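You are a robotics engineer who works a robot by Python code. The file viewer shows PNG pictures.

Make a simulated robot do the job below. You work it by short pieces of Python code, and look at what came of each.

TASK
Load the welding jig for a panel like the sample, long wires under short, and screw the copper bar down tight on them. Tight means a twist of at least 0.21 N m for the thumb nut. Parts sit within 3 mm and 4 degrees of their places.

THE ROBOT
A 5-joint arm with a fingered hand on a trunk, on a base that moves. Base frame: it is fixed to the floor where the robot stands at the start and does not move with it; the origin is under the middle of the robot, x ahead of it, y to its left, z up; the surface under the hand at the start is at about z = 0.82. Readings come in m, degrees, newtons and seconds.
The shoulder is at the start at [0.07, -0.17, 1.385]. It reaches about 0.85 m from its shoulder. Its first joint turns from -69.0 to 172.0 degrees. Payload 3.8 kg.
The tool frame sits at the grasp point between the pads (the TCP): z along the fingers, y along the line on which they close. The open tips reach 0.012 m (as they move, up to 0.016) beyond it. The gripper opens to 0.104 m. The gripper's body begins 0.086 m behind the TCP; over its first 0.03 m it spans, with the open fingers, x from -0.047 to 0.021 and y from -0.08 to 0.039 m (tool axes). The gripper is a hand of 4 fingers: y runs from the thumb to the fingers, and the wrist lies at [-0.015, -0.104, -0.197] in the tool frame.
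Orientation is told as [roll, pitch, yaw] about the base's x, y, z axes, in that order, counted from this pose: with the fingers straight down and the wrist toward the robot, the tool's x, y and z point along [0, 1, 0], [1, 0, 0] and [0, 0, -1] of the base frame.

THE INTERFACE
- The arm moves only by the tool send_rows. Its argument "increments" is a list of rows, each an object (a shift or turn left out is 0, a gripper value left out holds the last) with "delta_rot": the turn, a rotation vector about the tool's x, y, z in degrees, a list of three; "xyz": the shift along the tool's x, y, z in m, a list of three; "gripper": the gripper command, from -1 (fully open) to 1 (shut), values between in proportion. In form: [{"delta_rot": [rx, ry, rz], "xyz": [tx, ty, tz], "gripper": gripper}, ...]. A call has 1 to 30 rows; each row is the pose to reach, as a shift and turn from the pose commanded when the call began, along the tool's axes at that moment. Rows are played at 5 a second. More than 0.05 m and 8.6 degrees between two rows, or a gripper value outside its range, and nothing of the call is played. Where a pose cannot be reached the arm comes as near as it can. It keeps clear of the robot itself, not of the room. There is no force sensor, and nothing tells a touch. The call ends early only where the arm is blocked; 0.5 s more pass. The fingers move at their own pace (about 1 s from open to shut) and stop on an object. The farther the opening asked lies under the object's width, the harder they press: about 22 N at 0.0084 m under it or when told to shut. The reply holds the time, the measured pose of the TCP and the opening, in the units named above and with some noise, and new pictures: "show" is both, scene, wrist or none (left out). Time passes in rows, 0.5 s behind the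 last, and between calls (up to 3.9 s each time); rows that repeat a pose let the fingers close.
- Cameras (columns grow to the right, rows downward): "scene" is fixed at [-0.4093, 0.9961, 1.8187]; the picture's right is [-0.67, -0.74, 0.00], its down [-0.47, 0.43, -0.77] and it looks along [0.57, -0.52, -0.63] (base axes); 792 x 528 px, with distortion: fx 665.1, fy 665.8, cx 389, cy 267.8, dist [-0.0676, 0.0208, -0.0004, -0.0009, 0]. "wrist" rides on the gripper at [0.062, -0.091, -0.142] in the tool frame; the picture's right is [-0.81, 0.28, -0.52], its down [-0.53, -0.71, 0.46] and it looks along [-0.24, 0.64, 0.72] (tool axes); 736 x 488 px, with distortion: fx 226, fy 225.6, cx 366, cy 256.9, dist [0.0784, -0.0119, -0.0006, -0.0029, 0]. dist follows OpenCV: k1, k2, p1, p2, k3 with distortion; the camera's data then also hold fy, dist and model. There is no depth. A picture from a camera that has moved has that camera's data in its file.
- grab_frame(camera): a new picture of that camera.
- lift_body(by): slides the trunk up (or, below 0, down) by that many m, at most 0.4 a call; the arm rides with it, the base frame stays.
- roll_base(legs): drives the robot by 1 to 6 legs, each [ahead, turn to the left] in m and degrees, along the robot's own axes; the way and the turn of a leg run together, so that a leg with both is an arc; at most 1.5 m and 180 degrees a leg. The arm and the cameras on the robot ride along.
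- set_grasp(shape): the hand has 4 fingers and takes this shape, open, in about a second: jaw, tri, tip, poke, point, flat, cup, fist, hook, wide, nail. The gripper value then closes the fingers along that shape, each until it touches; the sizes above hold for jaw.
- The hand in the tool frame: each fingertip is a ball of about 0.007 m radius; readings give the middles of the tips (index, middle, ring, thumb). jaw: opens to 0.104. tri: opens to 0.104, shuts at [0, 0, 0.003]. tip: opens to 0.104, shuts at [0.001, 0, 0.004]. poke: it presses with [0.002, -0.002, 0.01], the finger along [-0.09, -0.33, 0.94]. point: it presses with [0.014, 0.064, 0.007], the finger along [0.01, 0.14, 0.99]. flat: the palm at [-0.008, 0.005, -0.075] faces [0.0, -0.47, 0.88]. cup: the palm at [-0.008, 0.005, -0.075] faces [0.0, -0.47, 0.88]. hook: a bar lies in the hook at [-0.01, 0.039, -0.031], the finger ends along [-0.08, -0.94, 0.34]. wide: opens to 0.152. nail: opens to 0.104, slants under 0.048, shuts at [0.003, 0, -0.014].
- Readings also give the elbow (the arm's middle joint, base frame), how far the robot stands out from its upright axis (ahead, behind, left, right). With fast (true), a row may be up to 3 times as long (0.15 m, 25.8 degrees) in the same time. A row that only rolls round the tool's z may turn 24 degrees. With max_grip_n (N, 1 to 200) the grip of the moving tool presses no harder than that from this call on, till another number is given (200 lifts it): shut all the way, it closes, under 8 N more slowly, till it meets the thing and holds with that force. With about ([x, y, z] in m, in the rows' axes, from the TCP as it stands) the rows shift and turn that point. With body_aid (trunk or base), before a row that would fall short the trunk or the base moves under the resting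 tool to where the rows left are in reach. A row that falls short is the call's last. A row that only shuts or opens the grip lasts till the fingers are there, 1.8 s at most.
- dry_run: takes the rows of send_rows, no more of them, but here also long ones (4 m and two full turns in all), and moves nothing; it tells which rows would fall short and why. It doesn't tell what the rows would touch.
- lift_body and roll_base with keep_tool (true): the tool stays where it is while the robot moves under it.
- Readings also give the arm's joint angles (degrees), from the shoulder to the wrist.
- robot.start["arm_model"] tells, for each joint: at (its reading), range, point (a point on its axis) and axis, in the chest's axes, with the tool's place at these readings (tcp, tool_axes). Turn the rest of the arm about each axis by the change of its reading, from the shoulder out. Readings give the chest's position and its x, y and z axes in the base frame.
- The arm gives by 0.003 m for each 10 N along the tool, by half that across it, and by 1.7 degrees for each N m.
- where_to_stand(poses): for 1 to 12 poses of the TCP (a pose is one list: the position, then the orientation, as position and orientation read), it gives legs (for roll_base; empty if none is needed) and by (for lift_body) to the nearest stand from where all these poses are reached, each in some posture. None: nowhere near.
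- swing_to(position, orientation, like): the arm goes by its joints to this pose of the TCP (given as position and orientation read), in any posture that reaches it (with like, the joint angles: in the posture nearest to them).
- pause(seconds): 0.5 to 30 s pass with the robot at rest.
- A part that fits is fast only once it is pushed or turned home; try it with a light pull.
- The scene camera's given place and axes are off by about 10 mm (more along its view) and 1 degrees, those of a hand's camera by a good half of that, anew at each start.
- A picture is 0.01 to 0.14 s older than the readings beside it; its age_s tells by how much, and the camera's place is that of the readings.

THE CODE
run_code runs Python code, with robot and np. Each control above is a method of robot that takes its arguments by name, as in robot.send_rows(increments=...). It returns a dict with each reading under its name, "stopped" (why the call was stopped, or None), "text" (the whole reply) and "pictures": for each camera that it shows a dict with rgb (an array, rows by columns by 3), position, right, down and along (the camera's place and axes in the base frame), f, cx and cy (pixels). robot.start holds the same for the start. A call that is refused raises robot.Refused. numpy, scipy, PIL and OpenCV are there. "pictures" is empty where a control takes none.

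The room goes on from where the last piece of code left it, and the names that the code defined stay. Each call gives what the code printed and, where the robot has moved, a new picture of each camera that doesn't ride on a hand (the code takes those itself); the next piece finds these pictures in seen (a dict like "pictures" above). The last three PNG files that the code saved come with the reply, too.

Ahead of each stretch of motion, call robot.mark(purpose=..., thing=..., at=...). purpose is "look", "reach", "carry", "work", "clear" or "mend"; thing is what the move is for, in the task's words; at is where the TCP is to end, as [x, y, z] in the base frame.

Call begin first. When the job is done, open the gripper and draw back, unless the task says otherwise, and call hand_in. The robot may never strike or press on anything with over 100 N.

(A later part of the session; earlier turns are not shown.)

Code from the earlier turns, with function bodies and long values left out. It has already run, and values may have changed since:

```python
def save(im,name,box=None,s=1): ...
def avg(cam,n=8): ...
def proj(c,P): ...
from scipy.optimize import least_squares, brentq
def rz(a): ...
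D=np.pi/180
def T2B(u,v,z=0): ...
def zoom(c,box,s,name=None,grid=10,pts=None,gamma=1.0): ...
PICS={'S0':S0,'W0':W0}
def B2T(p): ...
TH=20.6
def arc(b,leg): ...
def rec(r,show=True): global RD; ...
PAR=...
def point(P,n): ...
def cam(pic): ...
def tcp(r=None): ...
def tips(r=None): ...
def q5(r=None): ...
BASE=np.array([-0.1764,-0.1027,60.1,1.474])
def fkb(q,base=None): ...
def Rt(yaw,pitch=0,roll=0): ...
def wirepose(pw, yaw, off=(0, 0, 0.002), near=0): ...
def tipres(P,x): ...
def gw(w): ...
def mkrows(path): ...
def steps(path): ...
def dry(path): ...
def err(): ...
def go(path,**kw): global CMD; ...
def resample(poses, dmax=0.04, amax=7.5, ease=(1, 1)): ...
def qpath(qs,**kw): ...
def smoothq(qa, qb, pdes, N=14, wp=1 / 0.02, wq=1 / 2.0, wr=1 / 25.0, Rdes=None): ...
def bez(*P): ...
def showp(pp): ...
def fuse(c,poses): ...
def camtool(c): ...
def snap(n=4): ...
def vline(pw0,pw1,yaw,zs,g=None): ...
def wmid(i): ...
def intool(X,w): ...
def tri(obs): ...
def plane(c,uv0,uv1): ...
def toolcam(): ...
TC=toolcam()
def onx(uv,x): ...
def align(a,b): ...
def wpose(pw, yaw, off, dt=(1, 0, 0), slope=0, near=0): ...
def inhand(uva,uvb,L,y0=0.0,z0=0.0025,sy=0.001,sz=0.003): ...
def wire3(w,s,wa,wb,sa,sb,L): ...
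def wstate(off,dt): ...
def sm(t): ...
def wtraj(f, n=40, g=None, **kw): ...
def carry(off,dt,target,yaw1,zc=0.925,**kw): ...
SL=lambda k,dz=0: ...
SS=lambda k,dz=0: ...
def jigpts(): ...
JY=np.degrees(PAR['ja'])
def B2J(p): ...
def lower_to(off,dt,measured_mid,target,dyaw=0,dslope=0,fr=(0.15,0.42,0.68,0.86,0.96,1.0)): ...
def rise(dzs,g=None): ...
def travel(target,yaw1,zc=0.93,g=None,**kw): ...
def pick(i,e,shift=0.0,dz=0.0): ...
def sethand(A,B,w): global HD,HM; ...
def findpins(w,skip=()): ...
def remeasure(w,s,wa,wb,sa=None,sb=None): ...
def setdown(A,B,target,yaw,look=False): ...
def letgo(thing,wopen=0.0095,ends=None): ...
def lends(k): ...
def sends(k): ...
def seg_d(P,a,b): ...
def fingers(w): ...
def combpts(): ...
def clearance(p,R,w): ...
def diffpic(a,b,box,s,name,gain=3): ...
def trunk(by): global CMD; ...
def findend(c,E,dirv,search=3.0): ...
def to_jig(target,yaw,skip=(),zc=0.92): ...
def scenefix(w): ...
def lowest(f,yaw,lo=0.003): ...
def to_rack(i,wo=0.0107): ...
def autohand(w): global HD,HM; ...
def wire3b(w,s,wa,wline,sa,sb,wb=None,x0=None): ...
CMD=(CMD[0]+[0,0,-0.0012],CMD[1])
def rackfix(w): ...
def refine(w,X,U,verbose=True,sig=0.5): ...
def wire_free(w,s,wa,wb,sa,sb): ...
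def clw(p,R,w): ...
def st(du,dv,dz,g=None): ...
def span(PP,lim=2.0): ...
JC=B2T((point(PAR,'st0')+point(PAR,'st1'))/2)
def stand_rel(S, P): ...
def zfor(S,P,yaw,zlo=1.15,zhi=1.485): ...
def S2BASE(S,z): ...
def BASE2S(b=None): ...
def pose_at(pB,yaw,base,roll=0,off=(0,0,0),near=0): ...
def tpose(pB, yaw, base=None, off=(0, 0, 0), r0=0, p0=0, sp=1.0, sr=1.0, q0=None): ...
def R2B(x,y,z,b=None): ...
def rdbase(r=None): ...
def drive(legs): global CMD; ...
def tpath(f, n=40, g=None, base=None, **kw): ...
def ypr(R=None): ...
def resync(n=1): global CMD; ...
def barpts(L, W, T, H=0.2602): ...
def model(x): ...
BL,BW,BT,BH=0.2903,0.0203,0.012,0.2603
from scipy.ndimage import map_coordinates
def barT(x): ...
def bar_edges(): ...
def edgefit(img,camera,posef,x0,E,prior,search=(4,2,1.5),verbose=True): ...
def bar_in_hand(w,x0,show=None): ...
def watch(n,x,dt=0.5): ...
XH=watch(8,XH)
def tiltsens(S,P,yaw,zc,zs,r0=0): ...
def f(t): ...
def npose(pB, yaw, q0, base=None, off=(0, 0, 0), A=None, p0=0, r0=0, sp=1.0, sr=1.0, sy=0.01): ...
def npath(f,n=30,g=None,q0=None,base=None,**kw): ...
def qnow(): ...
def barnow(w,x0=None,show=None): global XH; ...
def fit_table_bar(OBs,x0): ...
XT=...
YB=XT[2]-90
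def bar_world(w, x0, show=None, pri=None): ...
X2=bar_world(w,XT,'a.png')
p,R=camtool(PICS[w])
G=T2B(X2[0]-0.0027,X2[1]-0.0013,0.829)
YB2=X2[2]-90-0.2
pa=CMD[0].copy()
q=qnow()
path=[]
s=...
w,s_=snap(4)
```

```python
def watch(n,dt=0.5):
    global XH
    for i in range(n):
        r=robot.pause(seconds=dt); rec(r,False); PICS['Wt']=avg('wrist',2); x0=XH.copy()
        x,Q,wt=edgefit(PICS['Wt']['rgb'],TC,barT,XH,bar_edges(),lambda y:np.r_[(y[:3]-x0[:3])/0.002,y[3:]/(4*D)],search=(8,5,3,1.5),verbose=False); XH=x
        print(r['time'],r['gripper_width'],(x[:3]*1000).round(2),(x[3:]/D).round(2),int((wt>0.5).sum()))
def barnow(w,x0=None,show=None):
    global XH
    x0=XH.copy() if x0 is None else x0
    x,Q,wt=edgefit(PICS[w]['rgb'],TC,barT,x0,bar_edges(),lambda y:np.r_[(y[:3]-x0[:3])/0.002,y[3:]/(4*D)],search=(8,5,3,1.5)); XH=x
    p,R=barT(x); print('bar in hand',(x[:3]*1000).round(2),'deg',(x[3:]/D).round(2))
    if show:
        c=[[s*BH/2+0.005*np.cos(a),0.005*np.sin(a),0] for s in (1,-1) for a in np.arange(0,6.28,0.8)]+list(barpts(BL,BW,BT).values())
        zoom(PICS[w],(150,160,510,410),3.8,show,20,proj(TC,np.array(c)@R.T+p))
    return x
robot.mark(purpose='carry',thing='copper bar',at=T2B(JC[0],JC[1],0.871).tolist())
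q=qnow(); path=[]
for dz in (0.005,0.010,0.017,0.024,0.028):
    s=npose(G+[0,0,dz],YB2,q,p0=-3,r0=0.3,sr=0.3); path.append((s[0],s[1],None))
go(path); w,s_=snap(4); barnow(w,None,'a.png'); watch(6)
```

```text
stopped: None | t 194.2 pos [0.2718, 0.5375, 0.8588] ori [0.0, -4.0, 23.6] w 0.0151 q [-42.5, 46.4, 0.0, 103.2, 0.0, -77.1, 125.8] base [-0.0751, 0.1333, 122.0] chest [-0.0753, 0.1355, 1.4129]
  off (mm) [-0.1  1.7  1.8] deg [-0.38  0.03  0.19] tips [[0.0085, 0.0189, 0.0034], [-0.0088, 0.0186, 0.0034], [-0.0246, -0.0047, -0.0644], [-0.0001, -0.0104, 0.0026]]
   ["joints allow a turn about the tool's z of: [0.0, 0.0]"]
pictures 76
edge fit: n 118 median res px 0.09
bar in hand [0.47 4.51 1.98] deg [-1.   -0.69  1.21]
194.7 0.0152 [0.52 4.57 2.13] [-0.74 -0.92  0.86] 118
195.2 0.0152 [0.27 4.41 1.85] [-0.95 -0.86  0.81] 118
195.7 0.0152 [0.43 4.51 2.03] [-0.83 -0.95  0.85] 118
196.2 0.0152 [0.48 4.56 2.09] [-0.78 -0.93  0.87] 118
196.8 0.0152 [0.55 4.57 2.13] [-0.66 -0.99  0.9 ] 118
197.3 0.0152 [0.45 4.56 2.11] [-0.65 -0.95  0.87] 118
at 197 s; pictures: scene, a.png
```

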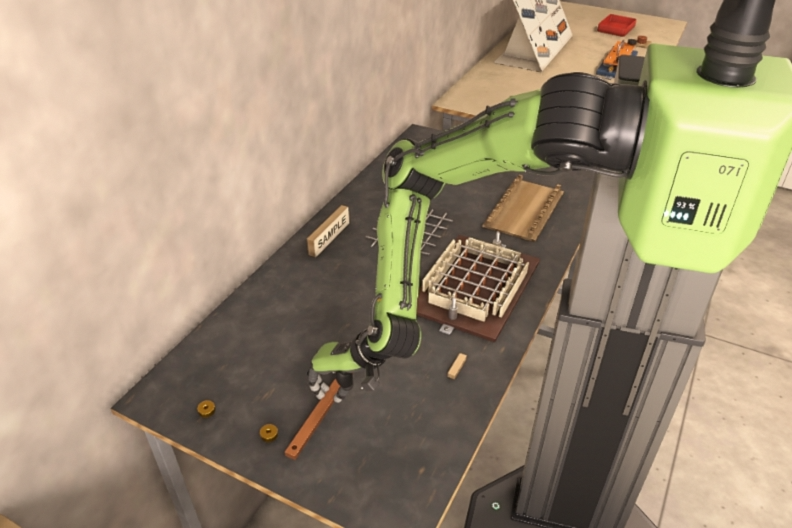

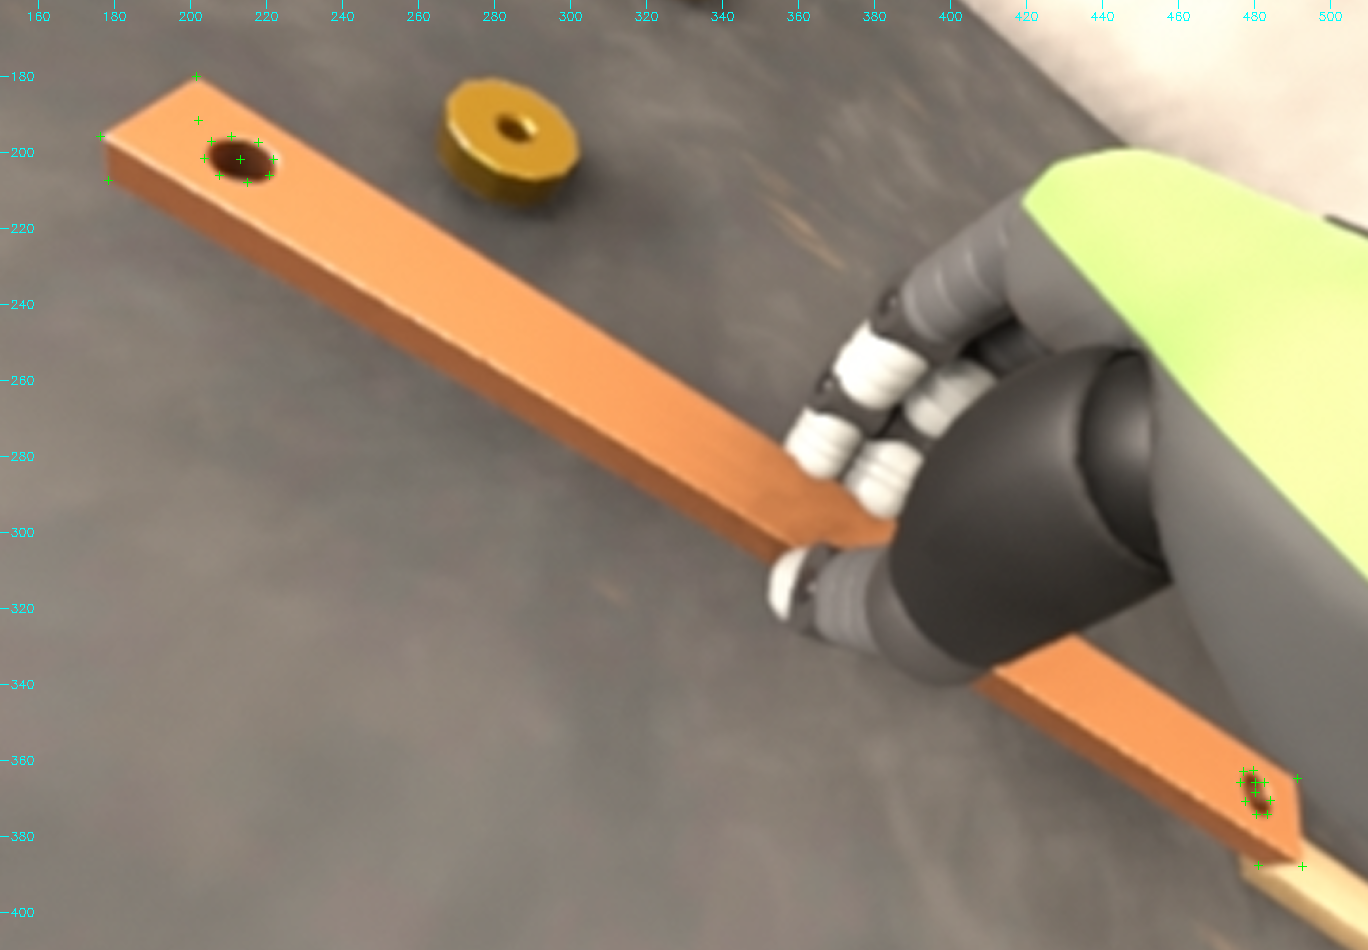

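```python
SP=BASE2S(); q1=np.array([-30,43,110,-72,95.]); hp,hR=barT(XH); print(SP)
def stand_for(P,rel,psi): return np.r_[np.array(P[:2])-rz(psi*D)[:2,:2]@np.array(rel),psi]
for psi in (55,62,70):
    print('psi',psi)
    for x in (0.24,0.26,0.28,0.30,0.32):
        row=[]
        for y in (-0.50,-0.48,-0.46,-0.44,-0.42):
            b=S2BASE(stand_for(JC,(x,y),psi),BASE[3]); o=[npose(T2B(JC[0],JC[1],z),JY-0.9,q1,b,p0=-1.7,r0=0.3,sr=0.3)[2][0] for z in (0.874,0.905)]
            row.append(f'{y}: {o[0]:5.1f}/{o[1]:5.1f}')
        print(' ',x,' | '.join(row))
```

```text
[ -0.0243   0.1527 101.3312]
psi 55
  0.24 -0.5:   0.4/  0.0 | -0.48:   1.2/  0.5 | -0.46:   2.1/  1.0 | -0.44:   3.1/  1.8 | -0.42:   4.3/  2.8
  0.26 -0.5:  -1.0/ -2.0 | -0.48:  -0.1/ -1.3 | -0.46:   1.0/ -0.5 | -0.44:   2.1/  0.5 | -0.42:   3.4/  1.7
  0.28 -0.5:  -2.1/ -3.5 | -0.48:  -1.1/ -2.6 | -0.46:   0.1/ -1.6 | -0.44:   1.3/ -0.4 | -0.42:   2.7/  0.9
  0.3 -0.5:  -3.0/ -4.6 | -0.48:  -1.8/ -3.6 | -0.46:  -0.6/ -2.5 | -0.44:   0.7/ -1.2 | -0.42:   2.2/  0.3
  0.32 -0.5:  -3.6/ -5.5 | -0.48:  -2.4/ -4.3 | -0.46:  -1.1/ -3.1 | -0.44:   0.3/ -1.7 | -0.42:   1.8/ -0.1
psi 62
  0.24 -0.5:  -0.5/ -2.0 | -0.48:   0.5/ -1.1 | -0.46:   1.6/ -0.1 | -0.44:   2.9/  1.1 | -0.42:   4.3/  2.4
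  0.26 -0.5:  -1.5/ -3.3 | -0.48:  -0.4/ -2.3 | -0.46:   0.8/ -1.1 | -0.44:   2.2/  0.2 | -0.42:   3.6/  1.7
  0.28 -0.5:  -2.3/ -4.2 | -0.48:  -1.0/ -3.1 | -0.46:   0.3/ -1.8 | -0.44:   1.7/ -0.4 | -0.42:   3.2/  1.2
  0.3 -0.5:  -2.8/ -4.9 | -0.48:  -1.5/ -3.6 | -0.46:  -0.1/ -2.2 | -0.44:   1.4/ -0.7 | -0.42:   3.0/  0.9
  0.32 -0.5:  -3.1/ -5.3 | -0.48:  -1.7/ -3.9 | -0.46:  -0.3/ -2.5 | -0.44:   1.2/ -0.9 | -0.42:   2.9/  0.8
psi 70
  0.24 -0.5:  -1.5/ -3.8 | -0.48:  -0.2/ -2.5 | -0.46:   1.1/ -1.1 | -0.44:   2.6/  0.4 | -0.42:   4.2/  2.0
  0.26 -0.5:  -2.1/ -4.4 | -0.48:  -0.7/ -3.1 | -0.46:   0.7/ -1.6 | -0.44:   2.2/ -0.0 | -0.42:   3.9/  1.7
  0.28 -0.5:  -2.4/ -4.8 | -0.48:  -1.0/ -3.4 | -0.46:   0.5/ -1.9 | -0.44:   2.0/ -0.2 | -0.42:   3.7/  1.5
  0.3 -0.5:  -2.5/ -4.9 | -0.48:  -1.1/ -3.5 | -0.46:   0.4/ -1.9 | -0.44:   2.0/ -0.2 | -0.42:   3.7/  1.6
  0.32 -0.5:  -2.5/ -4.9 | -0.48:  -1.0/ -3.4 | -0.46:   0.5/ -1.8 | -0.44:   2.2/ -0.1 | -0.42:   3.9/  1.8
at 197 s; pictures: none, as the robot has not moved
```

```python
def legs_to(S,Q,rev=None):
    # a turn on the spot and one arc, from stand S to stand Q
    d=Q[:2]-S[:2]; c=np.degrees(np.arctan2(d[1],d[0])); L=np.linalg.norm(d)
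    if (rev is None and abs((c-S[2]+180)%360-180)>90) or rev: c+=180; L=-L
    c=(c-Q[2]+180)%360-180+Q[2]; a=2*(Q[2]-c); L=L/np.sinc(a*D/2/np.pi)
    return [(0.0,Q[2]-a-S[2]),(L,a)]
SQ=stand_for(JC,(0.30,-0.466),55.); LEGS=legs_to(SP,SQ); print(SQ,LEGS)
pb=R2B(0.30,-0.466,0.922); yb=JY-0.9-SQ[2]+SP[2]; y0,p0,r0=ypr(); pa=CMD[0].copy()
path=npath(lambda t:dict(pB=pa+(pb-pa)*[sm(t),sm(t),1-(1-t)**1.6],yaw=y0+(yb-y0)*t,p0=-2,r0=0.3,sr=0.3),dmax=0.022,amax=5.5)
for a in path: print(B2T(a[0]).round(3),np.round(ypr(a[1]),1))
r=dry(path); assert 'would fall short' not in r['text']
go(path); w,s_=snap(4); barnow(w,None,'a.png')
```

```text
[-0.2152 -0.0207 55.    ] [(0.0, np.float64(-71.82154573472639)), (np.float64(-0.25998580725418446), np.float64(25.49034752945613))]
[0.443 0.407 0.862] [ 4.9 -4.   0.4]
[0.439 0.413 0.871] [ 8.8 -3.8  0.4]
[0.431 0.428 0.882] [13.8 -3.4  0.3]
[0.423 0.445 0.89 ] [18.  -3.3  0.3]
[0.413 0.462 0.897] [21.9 -3.2  0.3]
[0.404 0.48  0.903] [25.6 -3.2  0.3]
[0.395 0.498 0.909] [29.5 -3.3  0.3]
[0.386 0.516 0.914] [33.9 -3.4  0.3]
[0.377 0.531 0.919] [39.1 -3.7  0.3]
[0.374 0.537 0.921] [43.  -3.9  0.3]
[0.374 0.538 0.922] [45.1 -3.9  0.3]
11 rows, max step [0.0209 5.1727] every row is in reach
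stopped: None | t 200.1 pos [0.1613, 0.6383, 0.9225] ori [0.2, -3.7, 65.9] w 0.0133 q [-36.6, 54.3, 0.0, 113.0, 0.0, -64.7, 94.5] base [-0.0751, 0.1333, 122.0] chest [-0.0755, 0.1356, 1.4129]
  off (mm) [1.  2.8 0.5] deg [-0.21 -0.03  0.2 ] tips [[0.0085, 0.0184, 0.0036], [-0.0093, 0.0182, 0.004], [-0.0245, -0.0043, -0.0658], [-0.0025, -0.0113, 0.0035]]
   ["joints allow a turn about the tool's z of: [50.0, -10.0]"]
pictures 77
edge fit: n 115 median res px 0.12
bar in hand [-0.15  4.98  3.34] deg [-1.16 -1.09 -2.66]
at 200 s; pictures: scene, a.png
```

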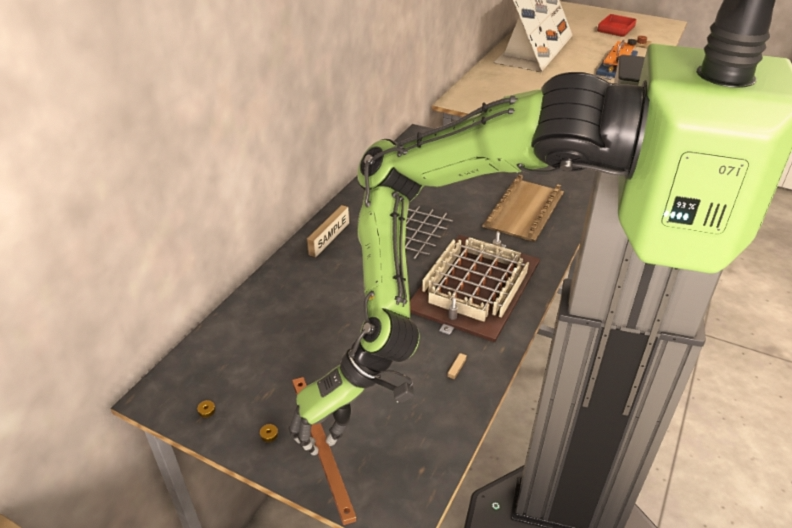

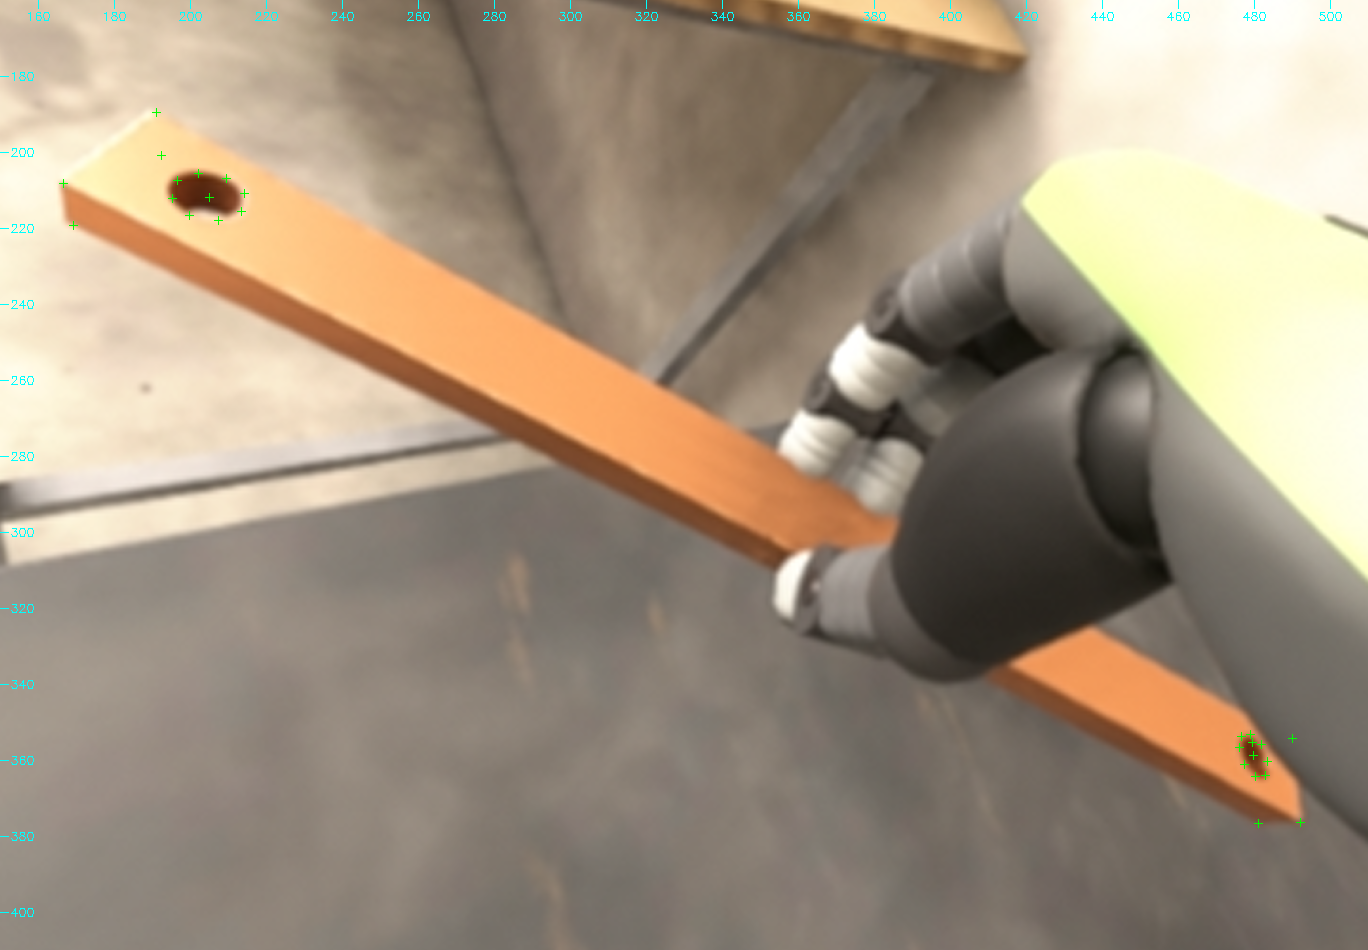

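```python
a=zoom(PICS['W76'],(335,255,425,355),7,None,10); b=zoom(PICS[w],(335,255,425,355),7,None,10); save(np.hstack([a,b]),'a.png')
zoom(PICS[s_],(270,370,380,528),7,'b.png',10)
a=zoom(PICS[w],(155,175,235,235),9,None,10); b=zoom(PICS[w],(455,335,515,395),9,None,10); save(np.hstack([a,b]),'c.png')
```

```text
at 200 s; pictures: a.png, b.png, c.png
```

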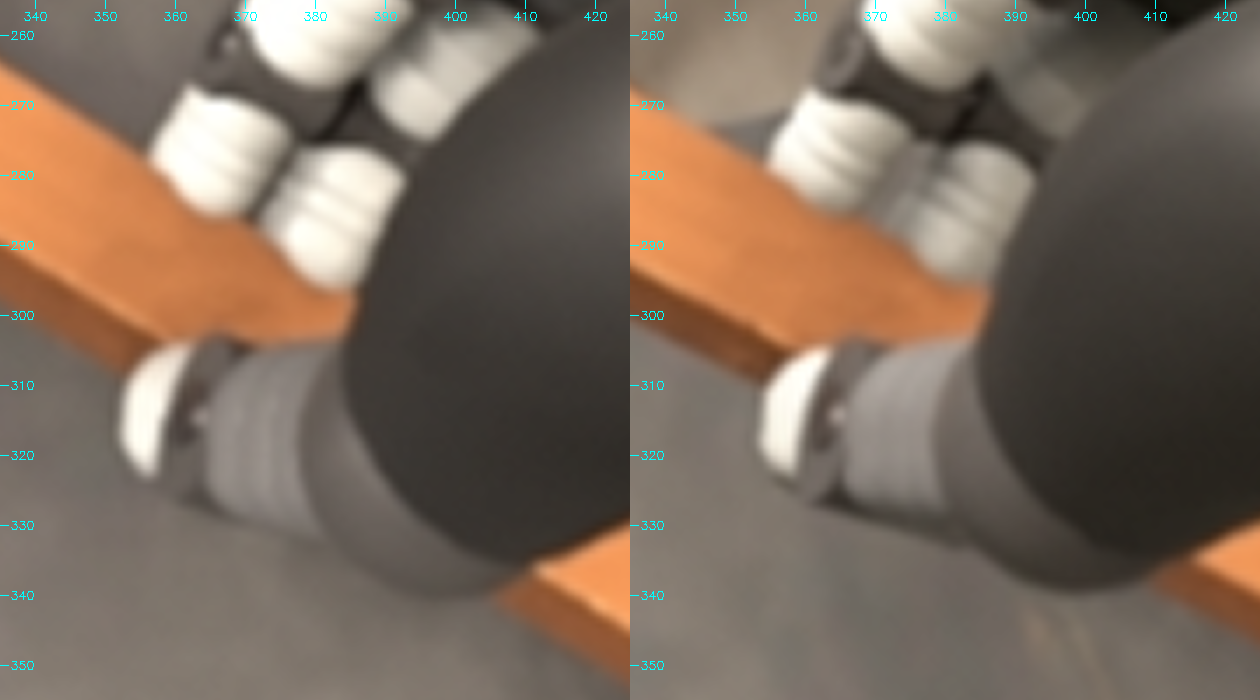

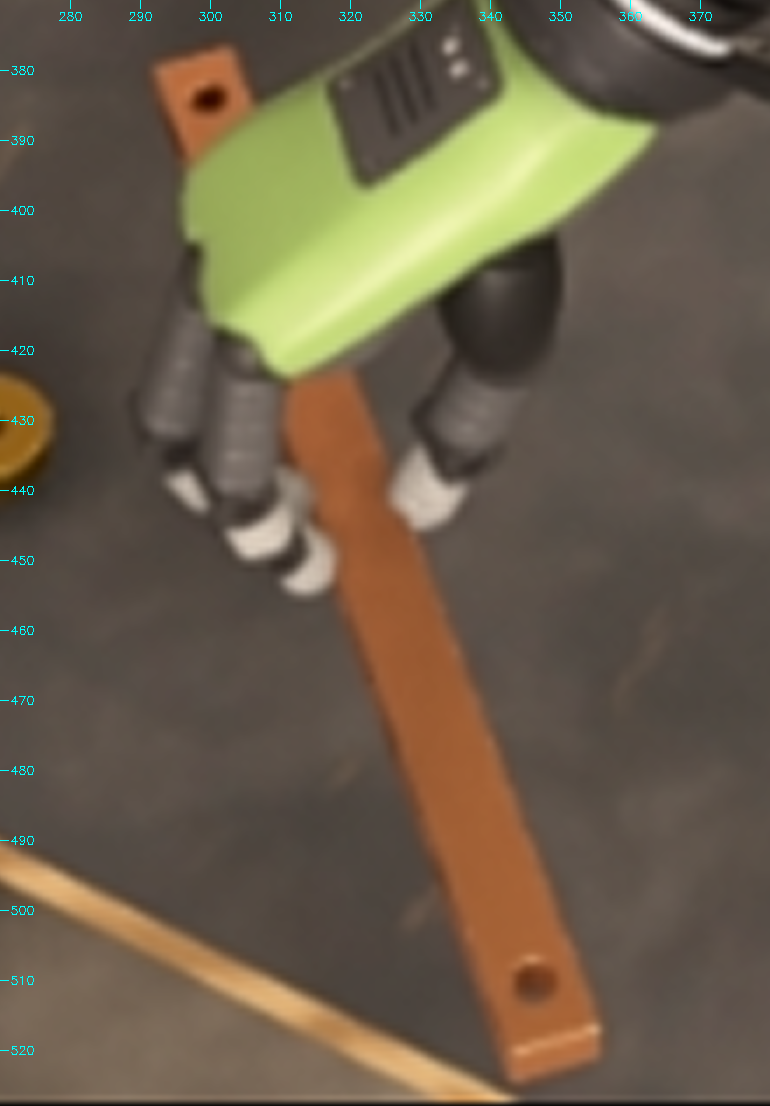

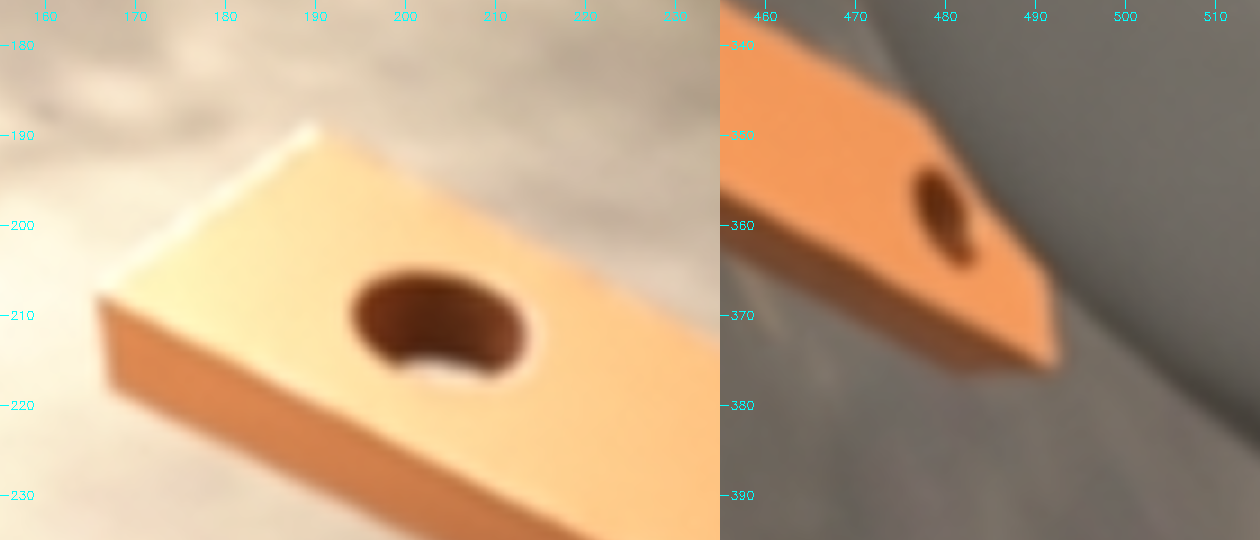

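```python
def bar_pts_fit(d,x0):
    M=barpts(BL,BW,BT,BH)
    def f(x):
        p,R=barT(x); return np.r_[((proj(TC,np.array([M[n] for n in d])@R.T+p)-np.array(list(d.values())))/0.4).ravel(),(x[3]+1*D)/(1*D)]
    o=least_squares(f,x0,x_scale=0.001); x=o.x; print((x[:3]*1000).round(2),(x[3:]/D).round(2),np.abs(o.fun*0.4).max().round(2)); return x
x=bar_pts_fit(dict(h1=(203.6,211.0),b11=(165.6,207.8),u11=(167.3,218.2),b10=(189.8,188.3),h0=(479.9,359.0),b01=(492.6,376.2),u01=(481.5,376.6)),XH)
a=zoom(PICS['W76'],(165,170,245,230),9,None,10); b=zoom(PICS['W76'],(455,345,515,405),9,None,10); save(np.hstack([a,b]),'c.png')
```

```text
[0.04 4.52 2.41] [-1.21 -0.92 -2.77] 0.72
at 200 s; pictures: c.png
```

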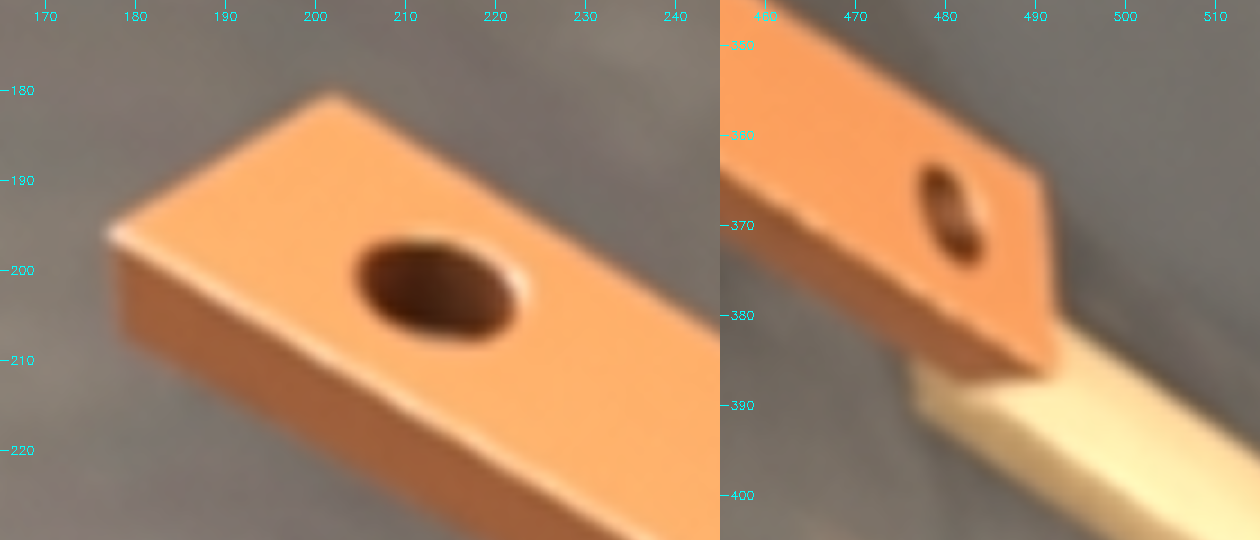

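```python
x76=bar_pts_fit(dict(h1=(213.8,202.0),b11=(176.6,195.8),u11=(178.4,207.2),b10=(201.9,179.7),h0=(480.8,368.8),b01=(492.7,387.0),u01=(481.4,387.8)),XH)
XH=x
for t in np.linspace(0,1,6):
    for k,l in enumerate(LEGS):
        pass
S=SP.copy()
for l in LEGS:
    for t in (0.25,0.5,0.75,1):
        s=arc(S,(l[0]*t,l[1]*t)); print(s.round(3),(s[:2]+rz(s[2]*D)[:2,:2]@[0.30,-0.466]).round(3))
    S=arc(S,l)
```

```text
[-0.89  4.18  1.09] [-0.8  -0.    0.79] 0.57
[-0.024  0.153 83.376] [0.473 0.397]
[-0.024  0.153 65.42 ] [0.524 0.232]
[-0.024  0.153 47.465] [0.522 0.059]
[-0.024  0.153 29.51 ] [ 0.466 -0.105]
[-0.079  0.118 35.882] [ 0.437 -0.084]
[-0.129  0.077 42.255] [ 0.406 -0.067]
[-0.175  0.03  48.627] [ 0.373 -0.052]
[-0.215 -0.021 55.   ] [ 0.339 -0.042]
at 200 s; pictures: none, as the robot has not moved
```

```python
drive([(0,-45.)]); w,s_=snap(4); barnow(w,None,'a.png'); print(RD['fingertips'])
a=zoom(PICS['W76'],(335,255,425,355),7,None,10); b=zoom(PICS[w],(335,255,425,355),7,None,10); save(np.hstack([a,b]),'b.png')
```

```text
stopped: None | t 202.7 pos [0.4476, 0.3219, 0.9215] ori [0.2, -3.7, 20.7] w 0.0134 q [-36.7, 54.3, 0.0, 112.9, 0.0, -64.6, 94.5] base [-0.0799, 0.1329, 76.9] chest [-0.0748, 0.1352, 1.4129]
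  stand [-0.0258  0.1522 56.2217] chest z 1.4129 off (mm) [ 3.2  2.6 -0.5] deg [-0.17  0.13  0.11]
   ['stands out: [0.343, 0.272, 0.309, 0.523]', 'chest axes: [[0.228, 0.9737, -0.0007], [-0.9737, 0.228, 0.0008], [0.0009, 0.0005, 1.0]]']
pictures 78
edge fit: n 56 median res px 0.61
bar in hand [-0.6   7.26  1.83] deg [ 2.57 -0.17  1.02]
[[0.0085, 0.0184, 0.0036], [-0.0084, 0.0187, 0.004], [-0.0245, -0.0043, -0.0658], [0.0007, -0.0113, 0.0028]]
at 203 s; pictures: scene, a.png, b.png
```

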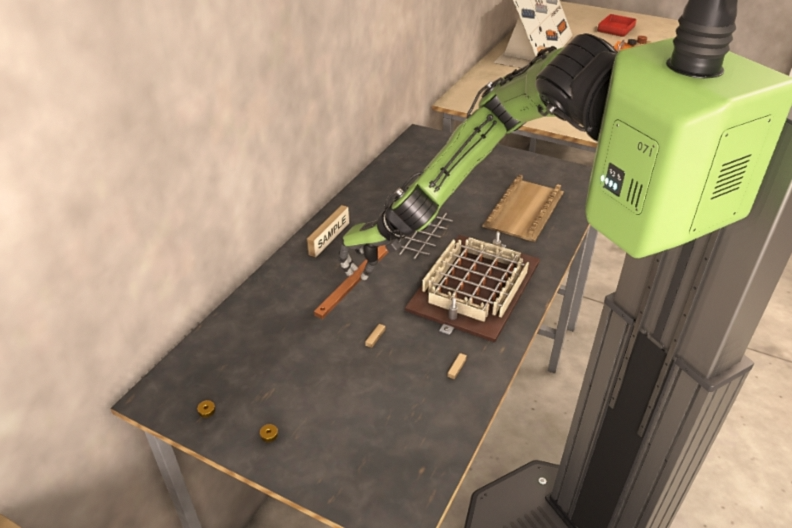

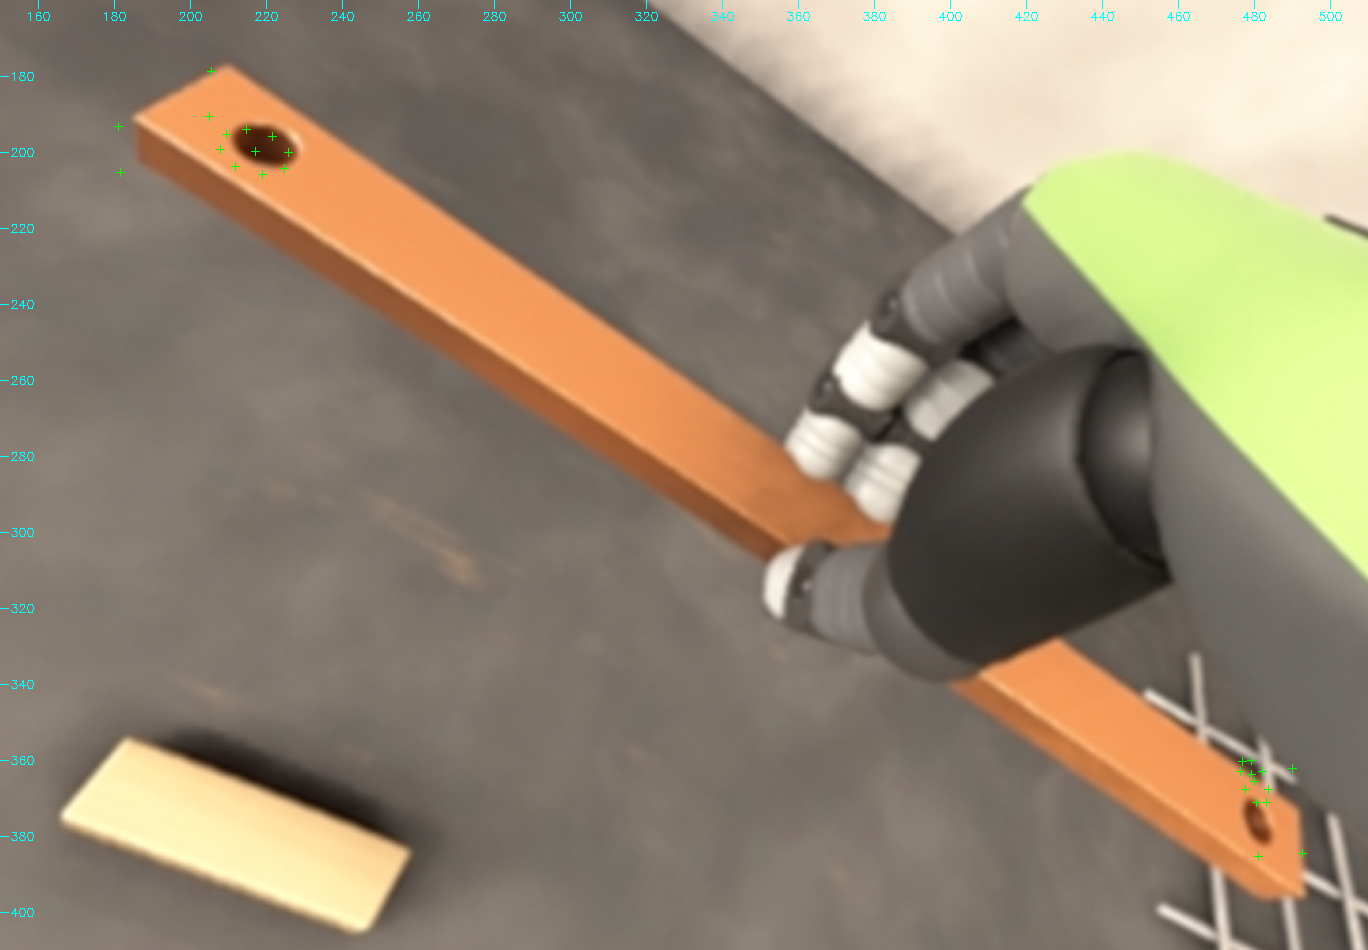

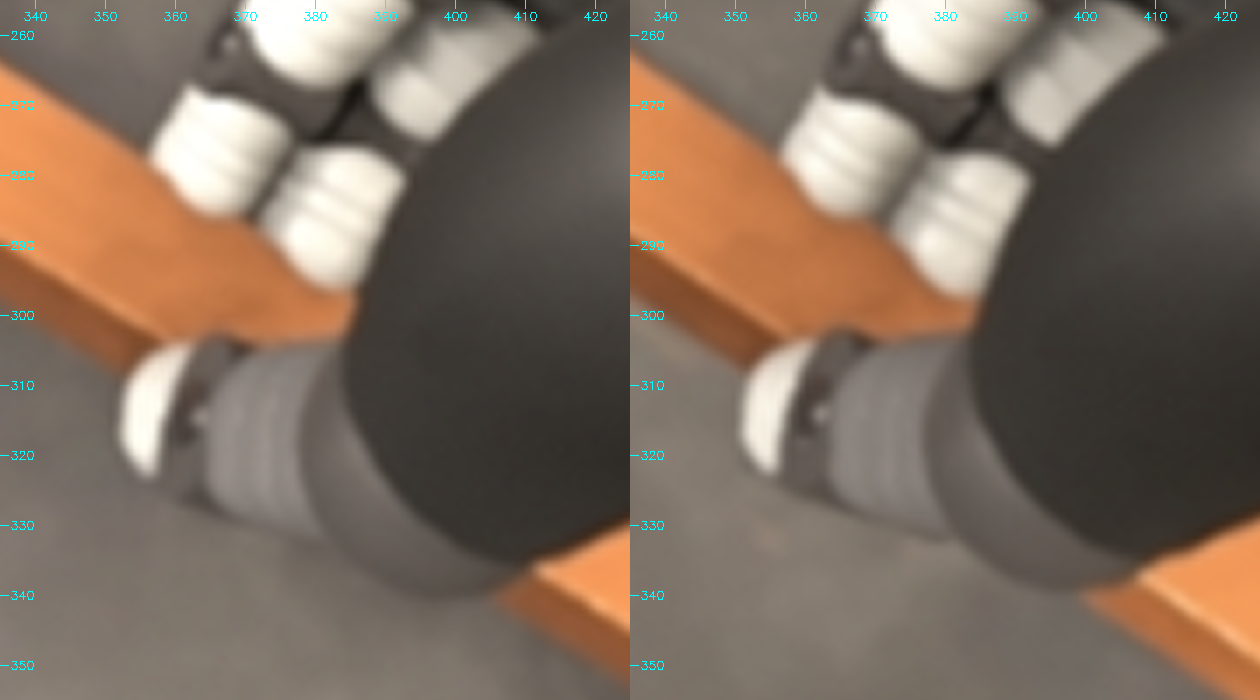

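```python
def barnow(w,x0=None,show=None,verbose=True):
    global XH
    x0=XH.copy() if x0 is None else x0; best=None; im=PICS[w]['rgb'].astype(float); o=im[...,0]-im[...,2]; E=bar_edges()
    # coarse search on the filled top face first
    Pin=np.array([[x,y,0] for x in list(np.linspace(0.03,0.12,10))+list(np.linspace(-0.12,-0.08,6)) for y in (-0.008,0.008)]); sc=[]
    for ay in np.arange(-5,4.1,1):
        for az in np.arange(-7,7.1,0.7):
            x=np.r_[x0[:4],ay*D,az*D]; p,R=barT(x); U=proj(TC,Pin@R.T+p); v=map_coordinates(o,U.T[::-1],order=1)+0.3*map_coordinates(im[...,0],U.T[::-1],order=1); sc.append((np.minimum(v,150).sum()-0.5*abs(ay-x0[4]/D),ay,az))
    sc.sort(reverse=True); cand=[x0]+[np.r_[x0[:4],a*D,b*D] for _,a,b in sc[:4]]
    for c in cand:
        x,Q,wt=edgefit(PICS[w]['rgb'],TC,barT,c,E,lambda y:np.r_[(y[:3]-x0[:3])/0.002,(y[3]+D)/(1.0*D),y[4:]/(6*D)],search=(6,4,2,1.5),verbose=False)
        p,R=barT(x); d=np.linalg.norm(proj(TC,np.array([e[0] for e in E])@R.T+p)-Q,axis=1); s=((d<0.4)*wt).sum()
        if best is None or s>best[0]: best=(s,x)
    XH=x=best[1]; p,R=barT(x)
    if verbose: print('bar in hand',(x[:3]*1000).round(2),'deg',(x[3:]/D).round(2),'score',round(best[0]))
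    if show:
        c=[[s*BH/2+0.005*np.cos(a),0.005*np.sin(a),0] for s in (1,-1) for a in np.arange(0,6.28,0.8)]+list(barpts(BL,BW,BT).values())
        zoom(PICS[w],(150,160,510,410),3.8,show,20,proj(TC,np.array(c)@R.T+p))
    return x
def watch(n,dt=0.5):
    for i in range(n):
        r=robot.pause(seconds=dt); rec(r,False); PICS['Wt']=avg('wrist',2); print(r['time'],r['gripper_width'],end=' '); barnow('Wt')
barnow(w,np.array([0.0005,0.0045,0.002,-1*D,-1*D,4*D]),'a.png'); watch(3)
```

```text
bar in hand [1.51 4.48 2.72] deg [-1.59 -1.36  4.25] score 113
203.2 0.0133 bar in hand [1.36 4.58 2.89] deg [-1.09 -0.37  1.52] score 112
203.8 0.0133 bar in hand [1.33 4.58 2.88] deg [-0.95 -0.03  1.51] score 110
204.3 0.0134 bar in hand [0.69 4.66 2.92] deg [-0.66 -0.04 -0.02] score 117
at 204 s; pictures: scene, a.png
```

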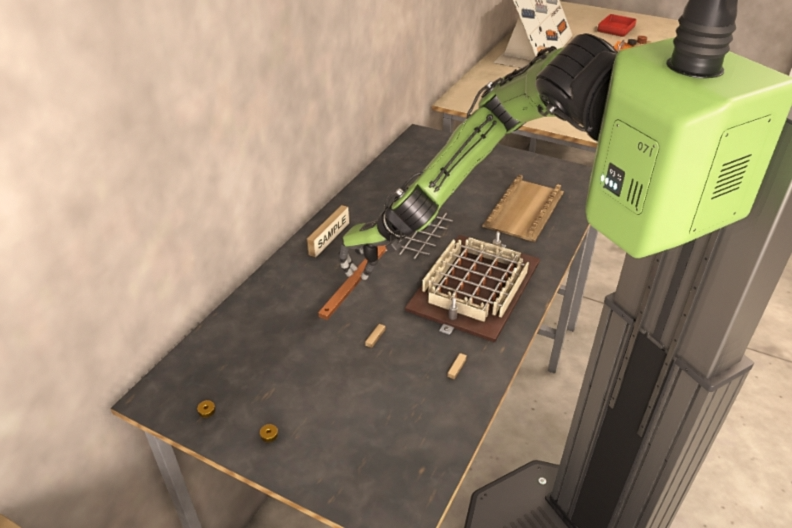

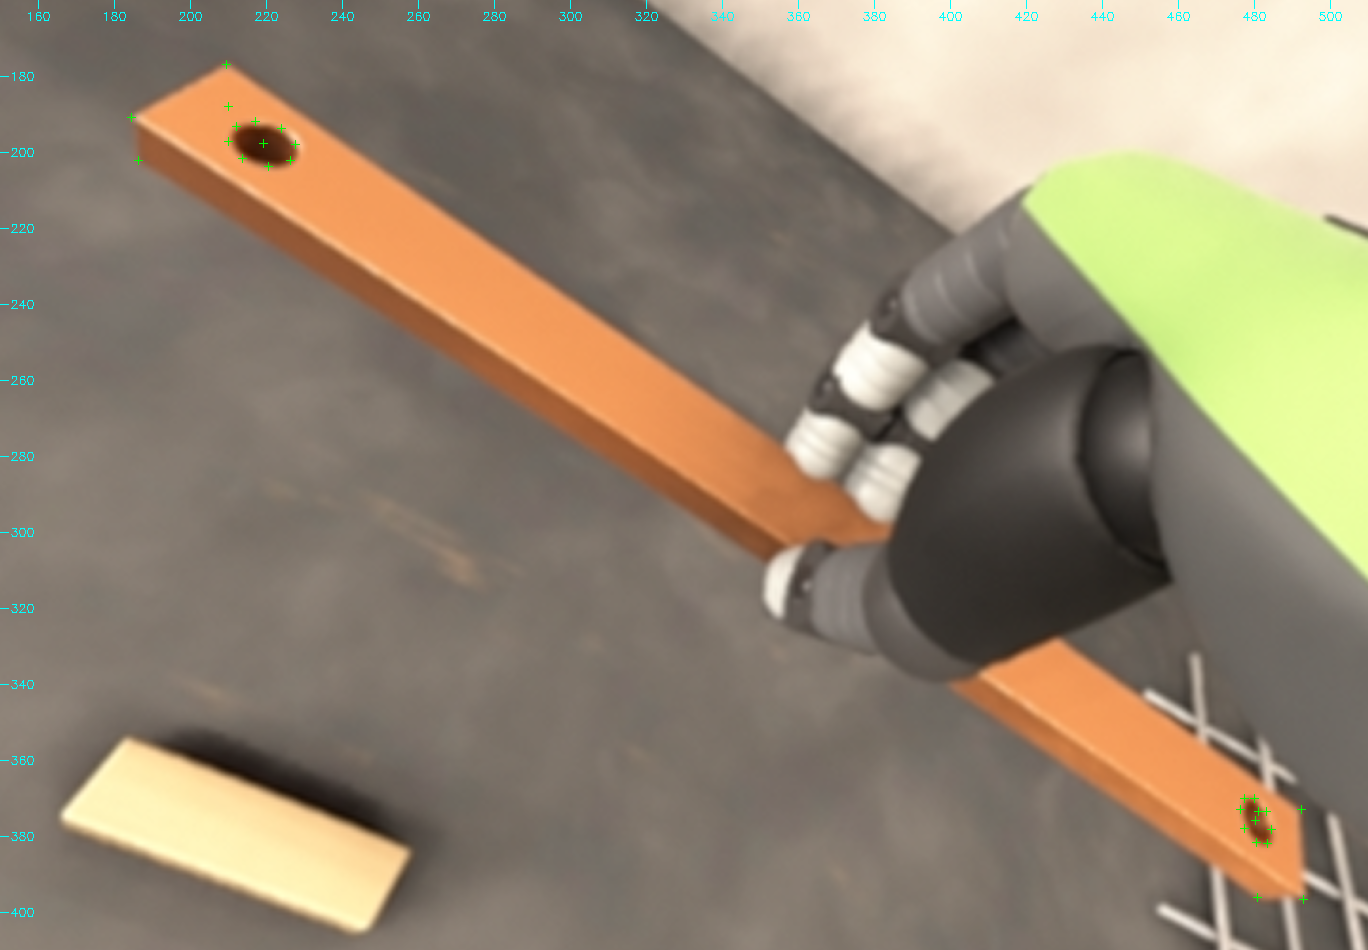

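```python
SP=BASE2S(); rel=stand_rel(SP,B2T(tcp()[0])); print(rel)
SQ=stand_for(JC,rel+[0.003,-0.0035]*np.array([1,1]),55.); LEGS=legs_to(SP,SQ); print(SQ,LEGS)
drive(LEGS); w,s_=snap(6); barnow(w,None); print(RD['fingertips'])
p,R=barT(XH); cc=[[s*BH/2+0.005*np.cos(a),0.005*np.sin(a),0] for s in (1,-1) for a in np.arange(0,6.28,0.8)]
zoom(PICS[w],(150,130,530,440),3.5,'a.png',20,np.vstack([proj(TC,np.array(cc)@R.T+p),proj(cam(w),[point(PAR,n) for n in ('st0','st1','k0','k1')])])); zoom(PICS[s_],(400,195,550,345),8,'b.png',10)
```

```text
[ 0.3033 -0.4684]
[-0.2236 -0.0224 55.    ] [(0.0, np.float64(-28.34529891168453)), (np.float64(-0.26636132030454085), np.float64(27.123627007805965))]
stopped: None | t 207.7 pos [0.3288, 0.079, 0.922] ori [0.3, -3.7, 19.5] w 0.0134 q [-36.8, 54.5, 0.0, 113.0, 0.0, -64.6, 94.7] base [-0.2001, -0.0958, 75.5] chest [-0.1981, -0.0941, 1.4125]
  stand [-0.2204 -0.0193 54.8876] chest z 1.4125 off (mm) [2.  0.9 0. ] deg [-0.07  0.17  0.25]
   ['stands out: [0.344, 0.272, 0.309, 0.524]', 'chest axes: [[0.2506, 0.9681, -0.0017], [-0.9681, 0.2506, 0.0011], [0.0015, 0.0014, 1.0]]']
pictures 79
bar in hand [1.08 4.56 2.87] deg [-0.19 -0.02  0.29] score 112
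[[0.0085, 0.0184, 0.0036], [-0.0078, 0.0182, 0.0039], [-0.0245, -0.0043, -0.0658], [0.0003, -0.0113, 0.003]]
at 208 s; pictures: scene, a.png, b.png
```

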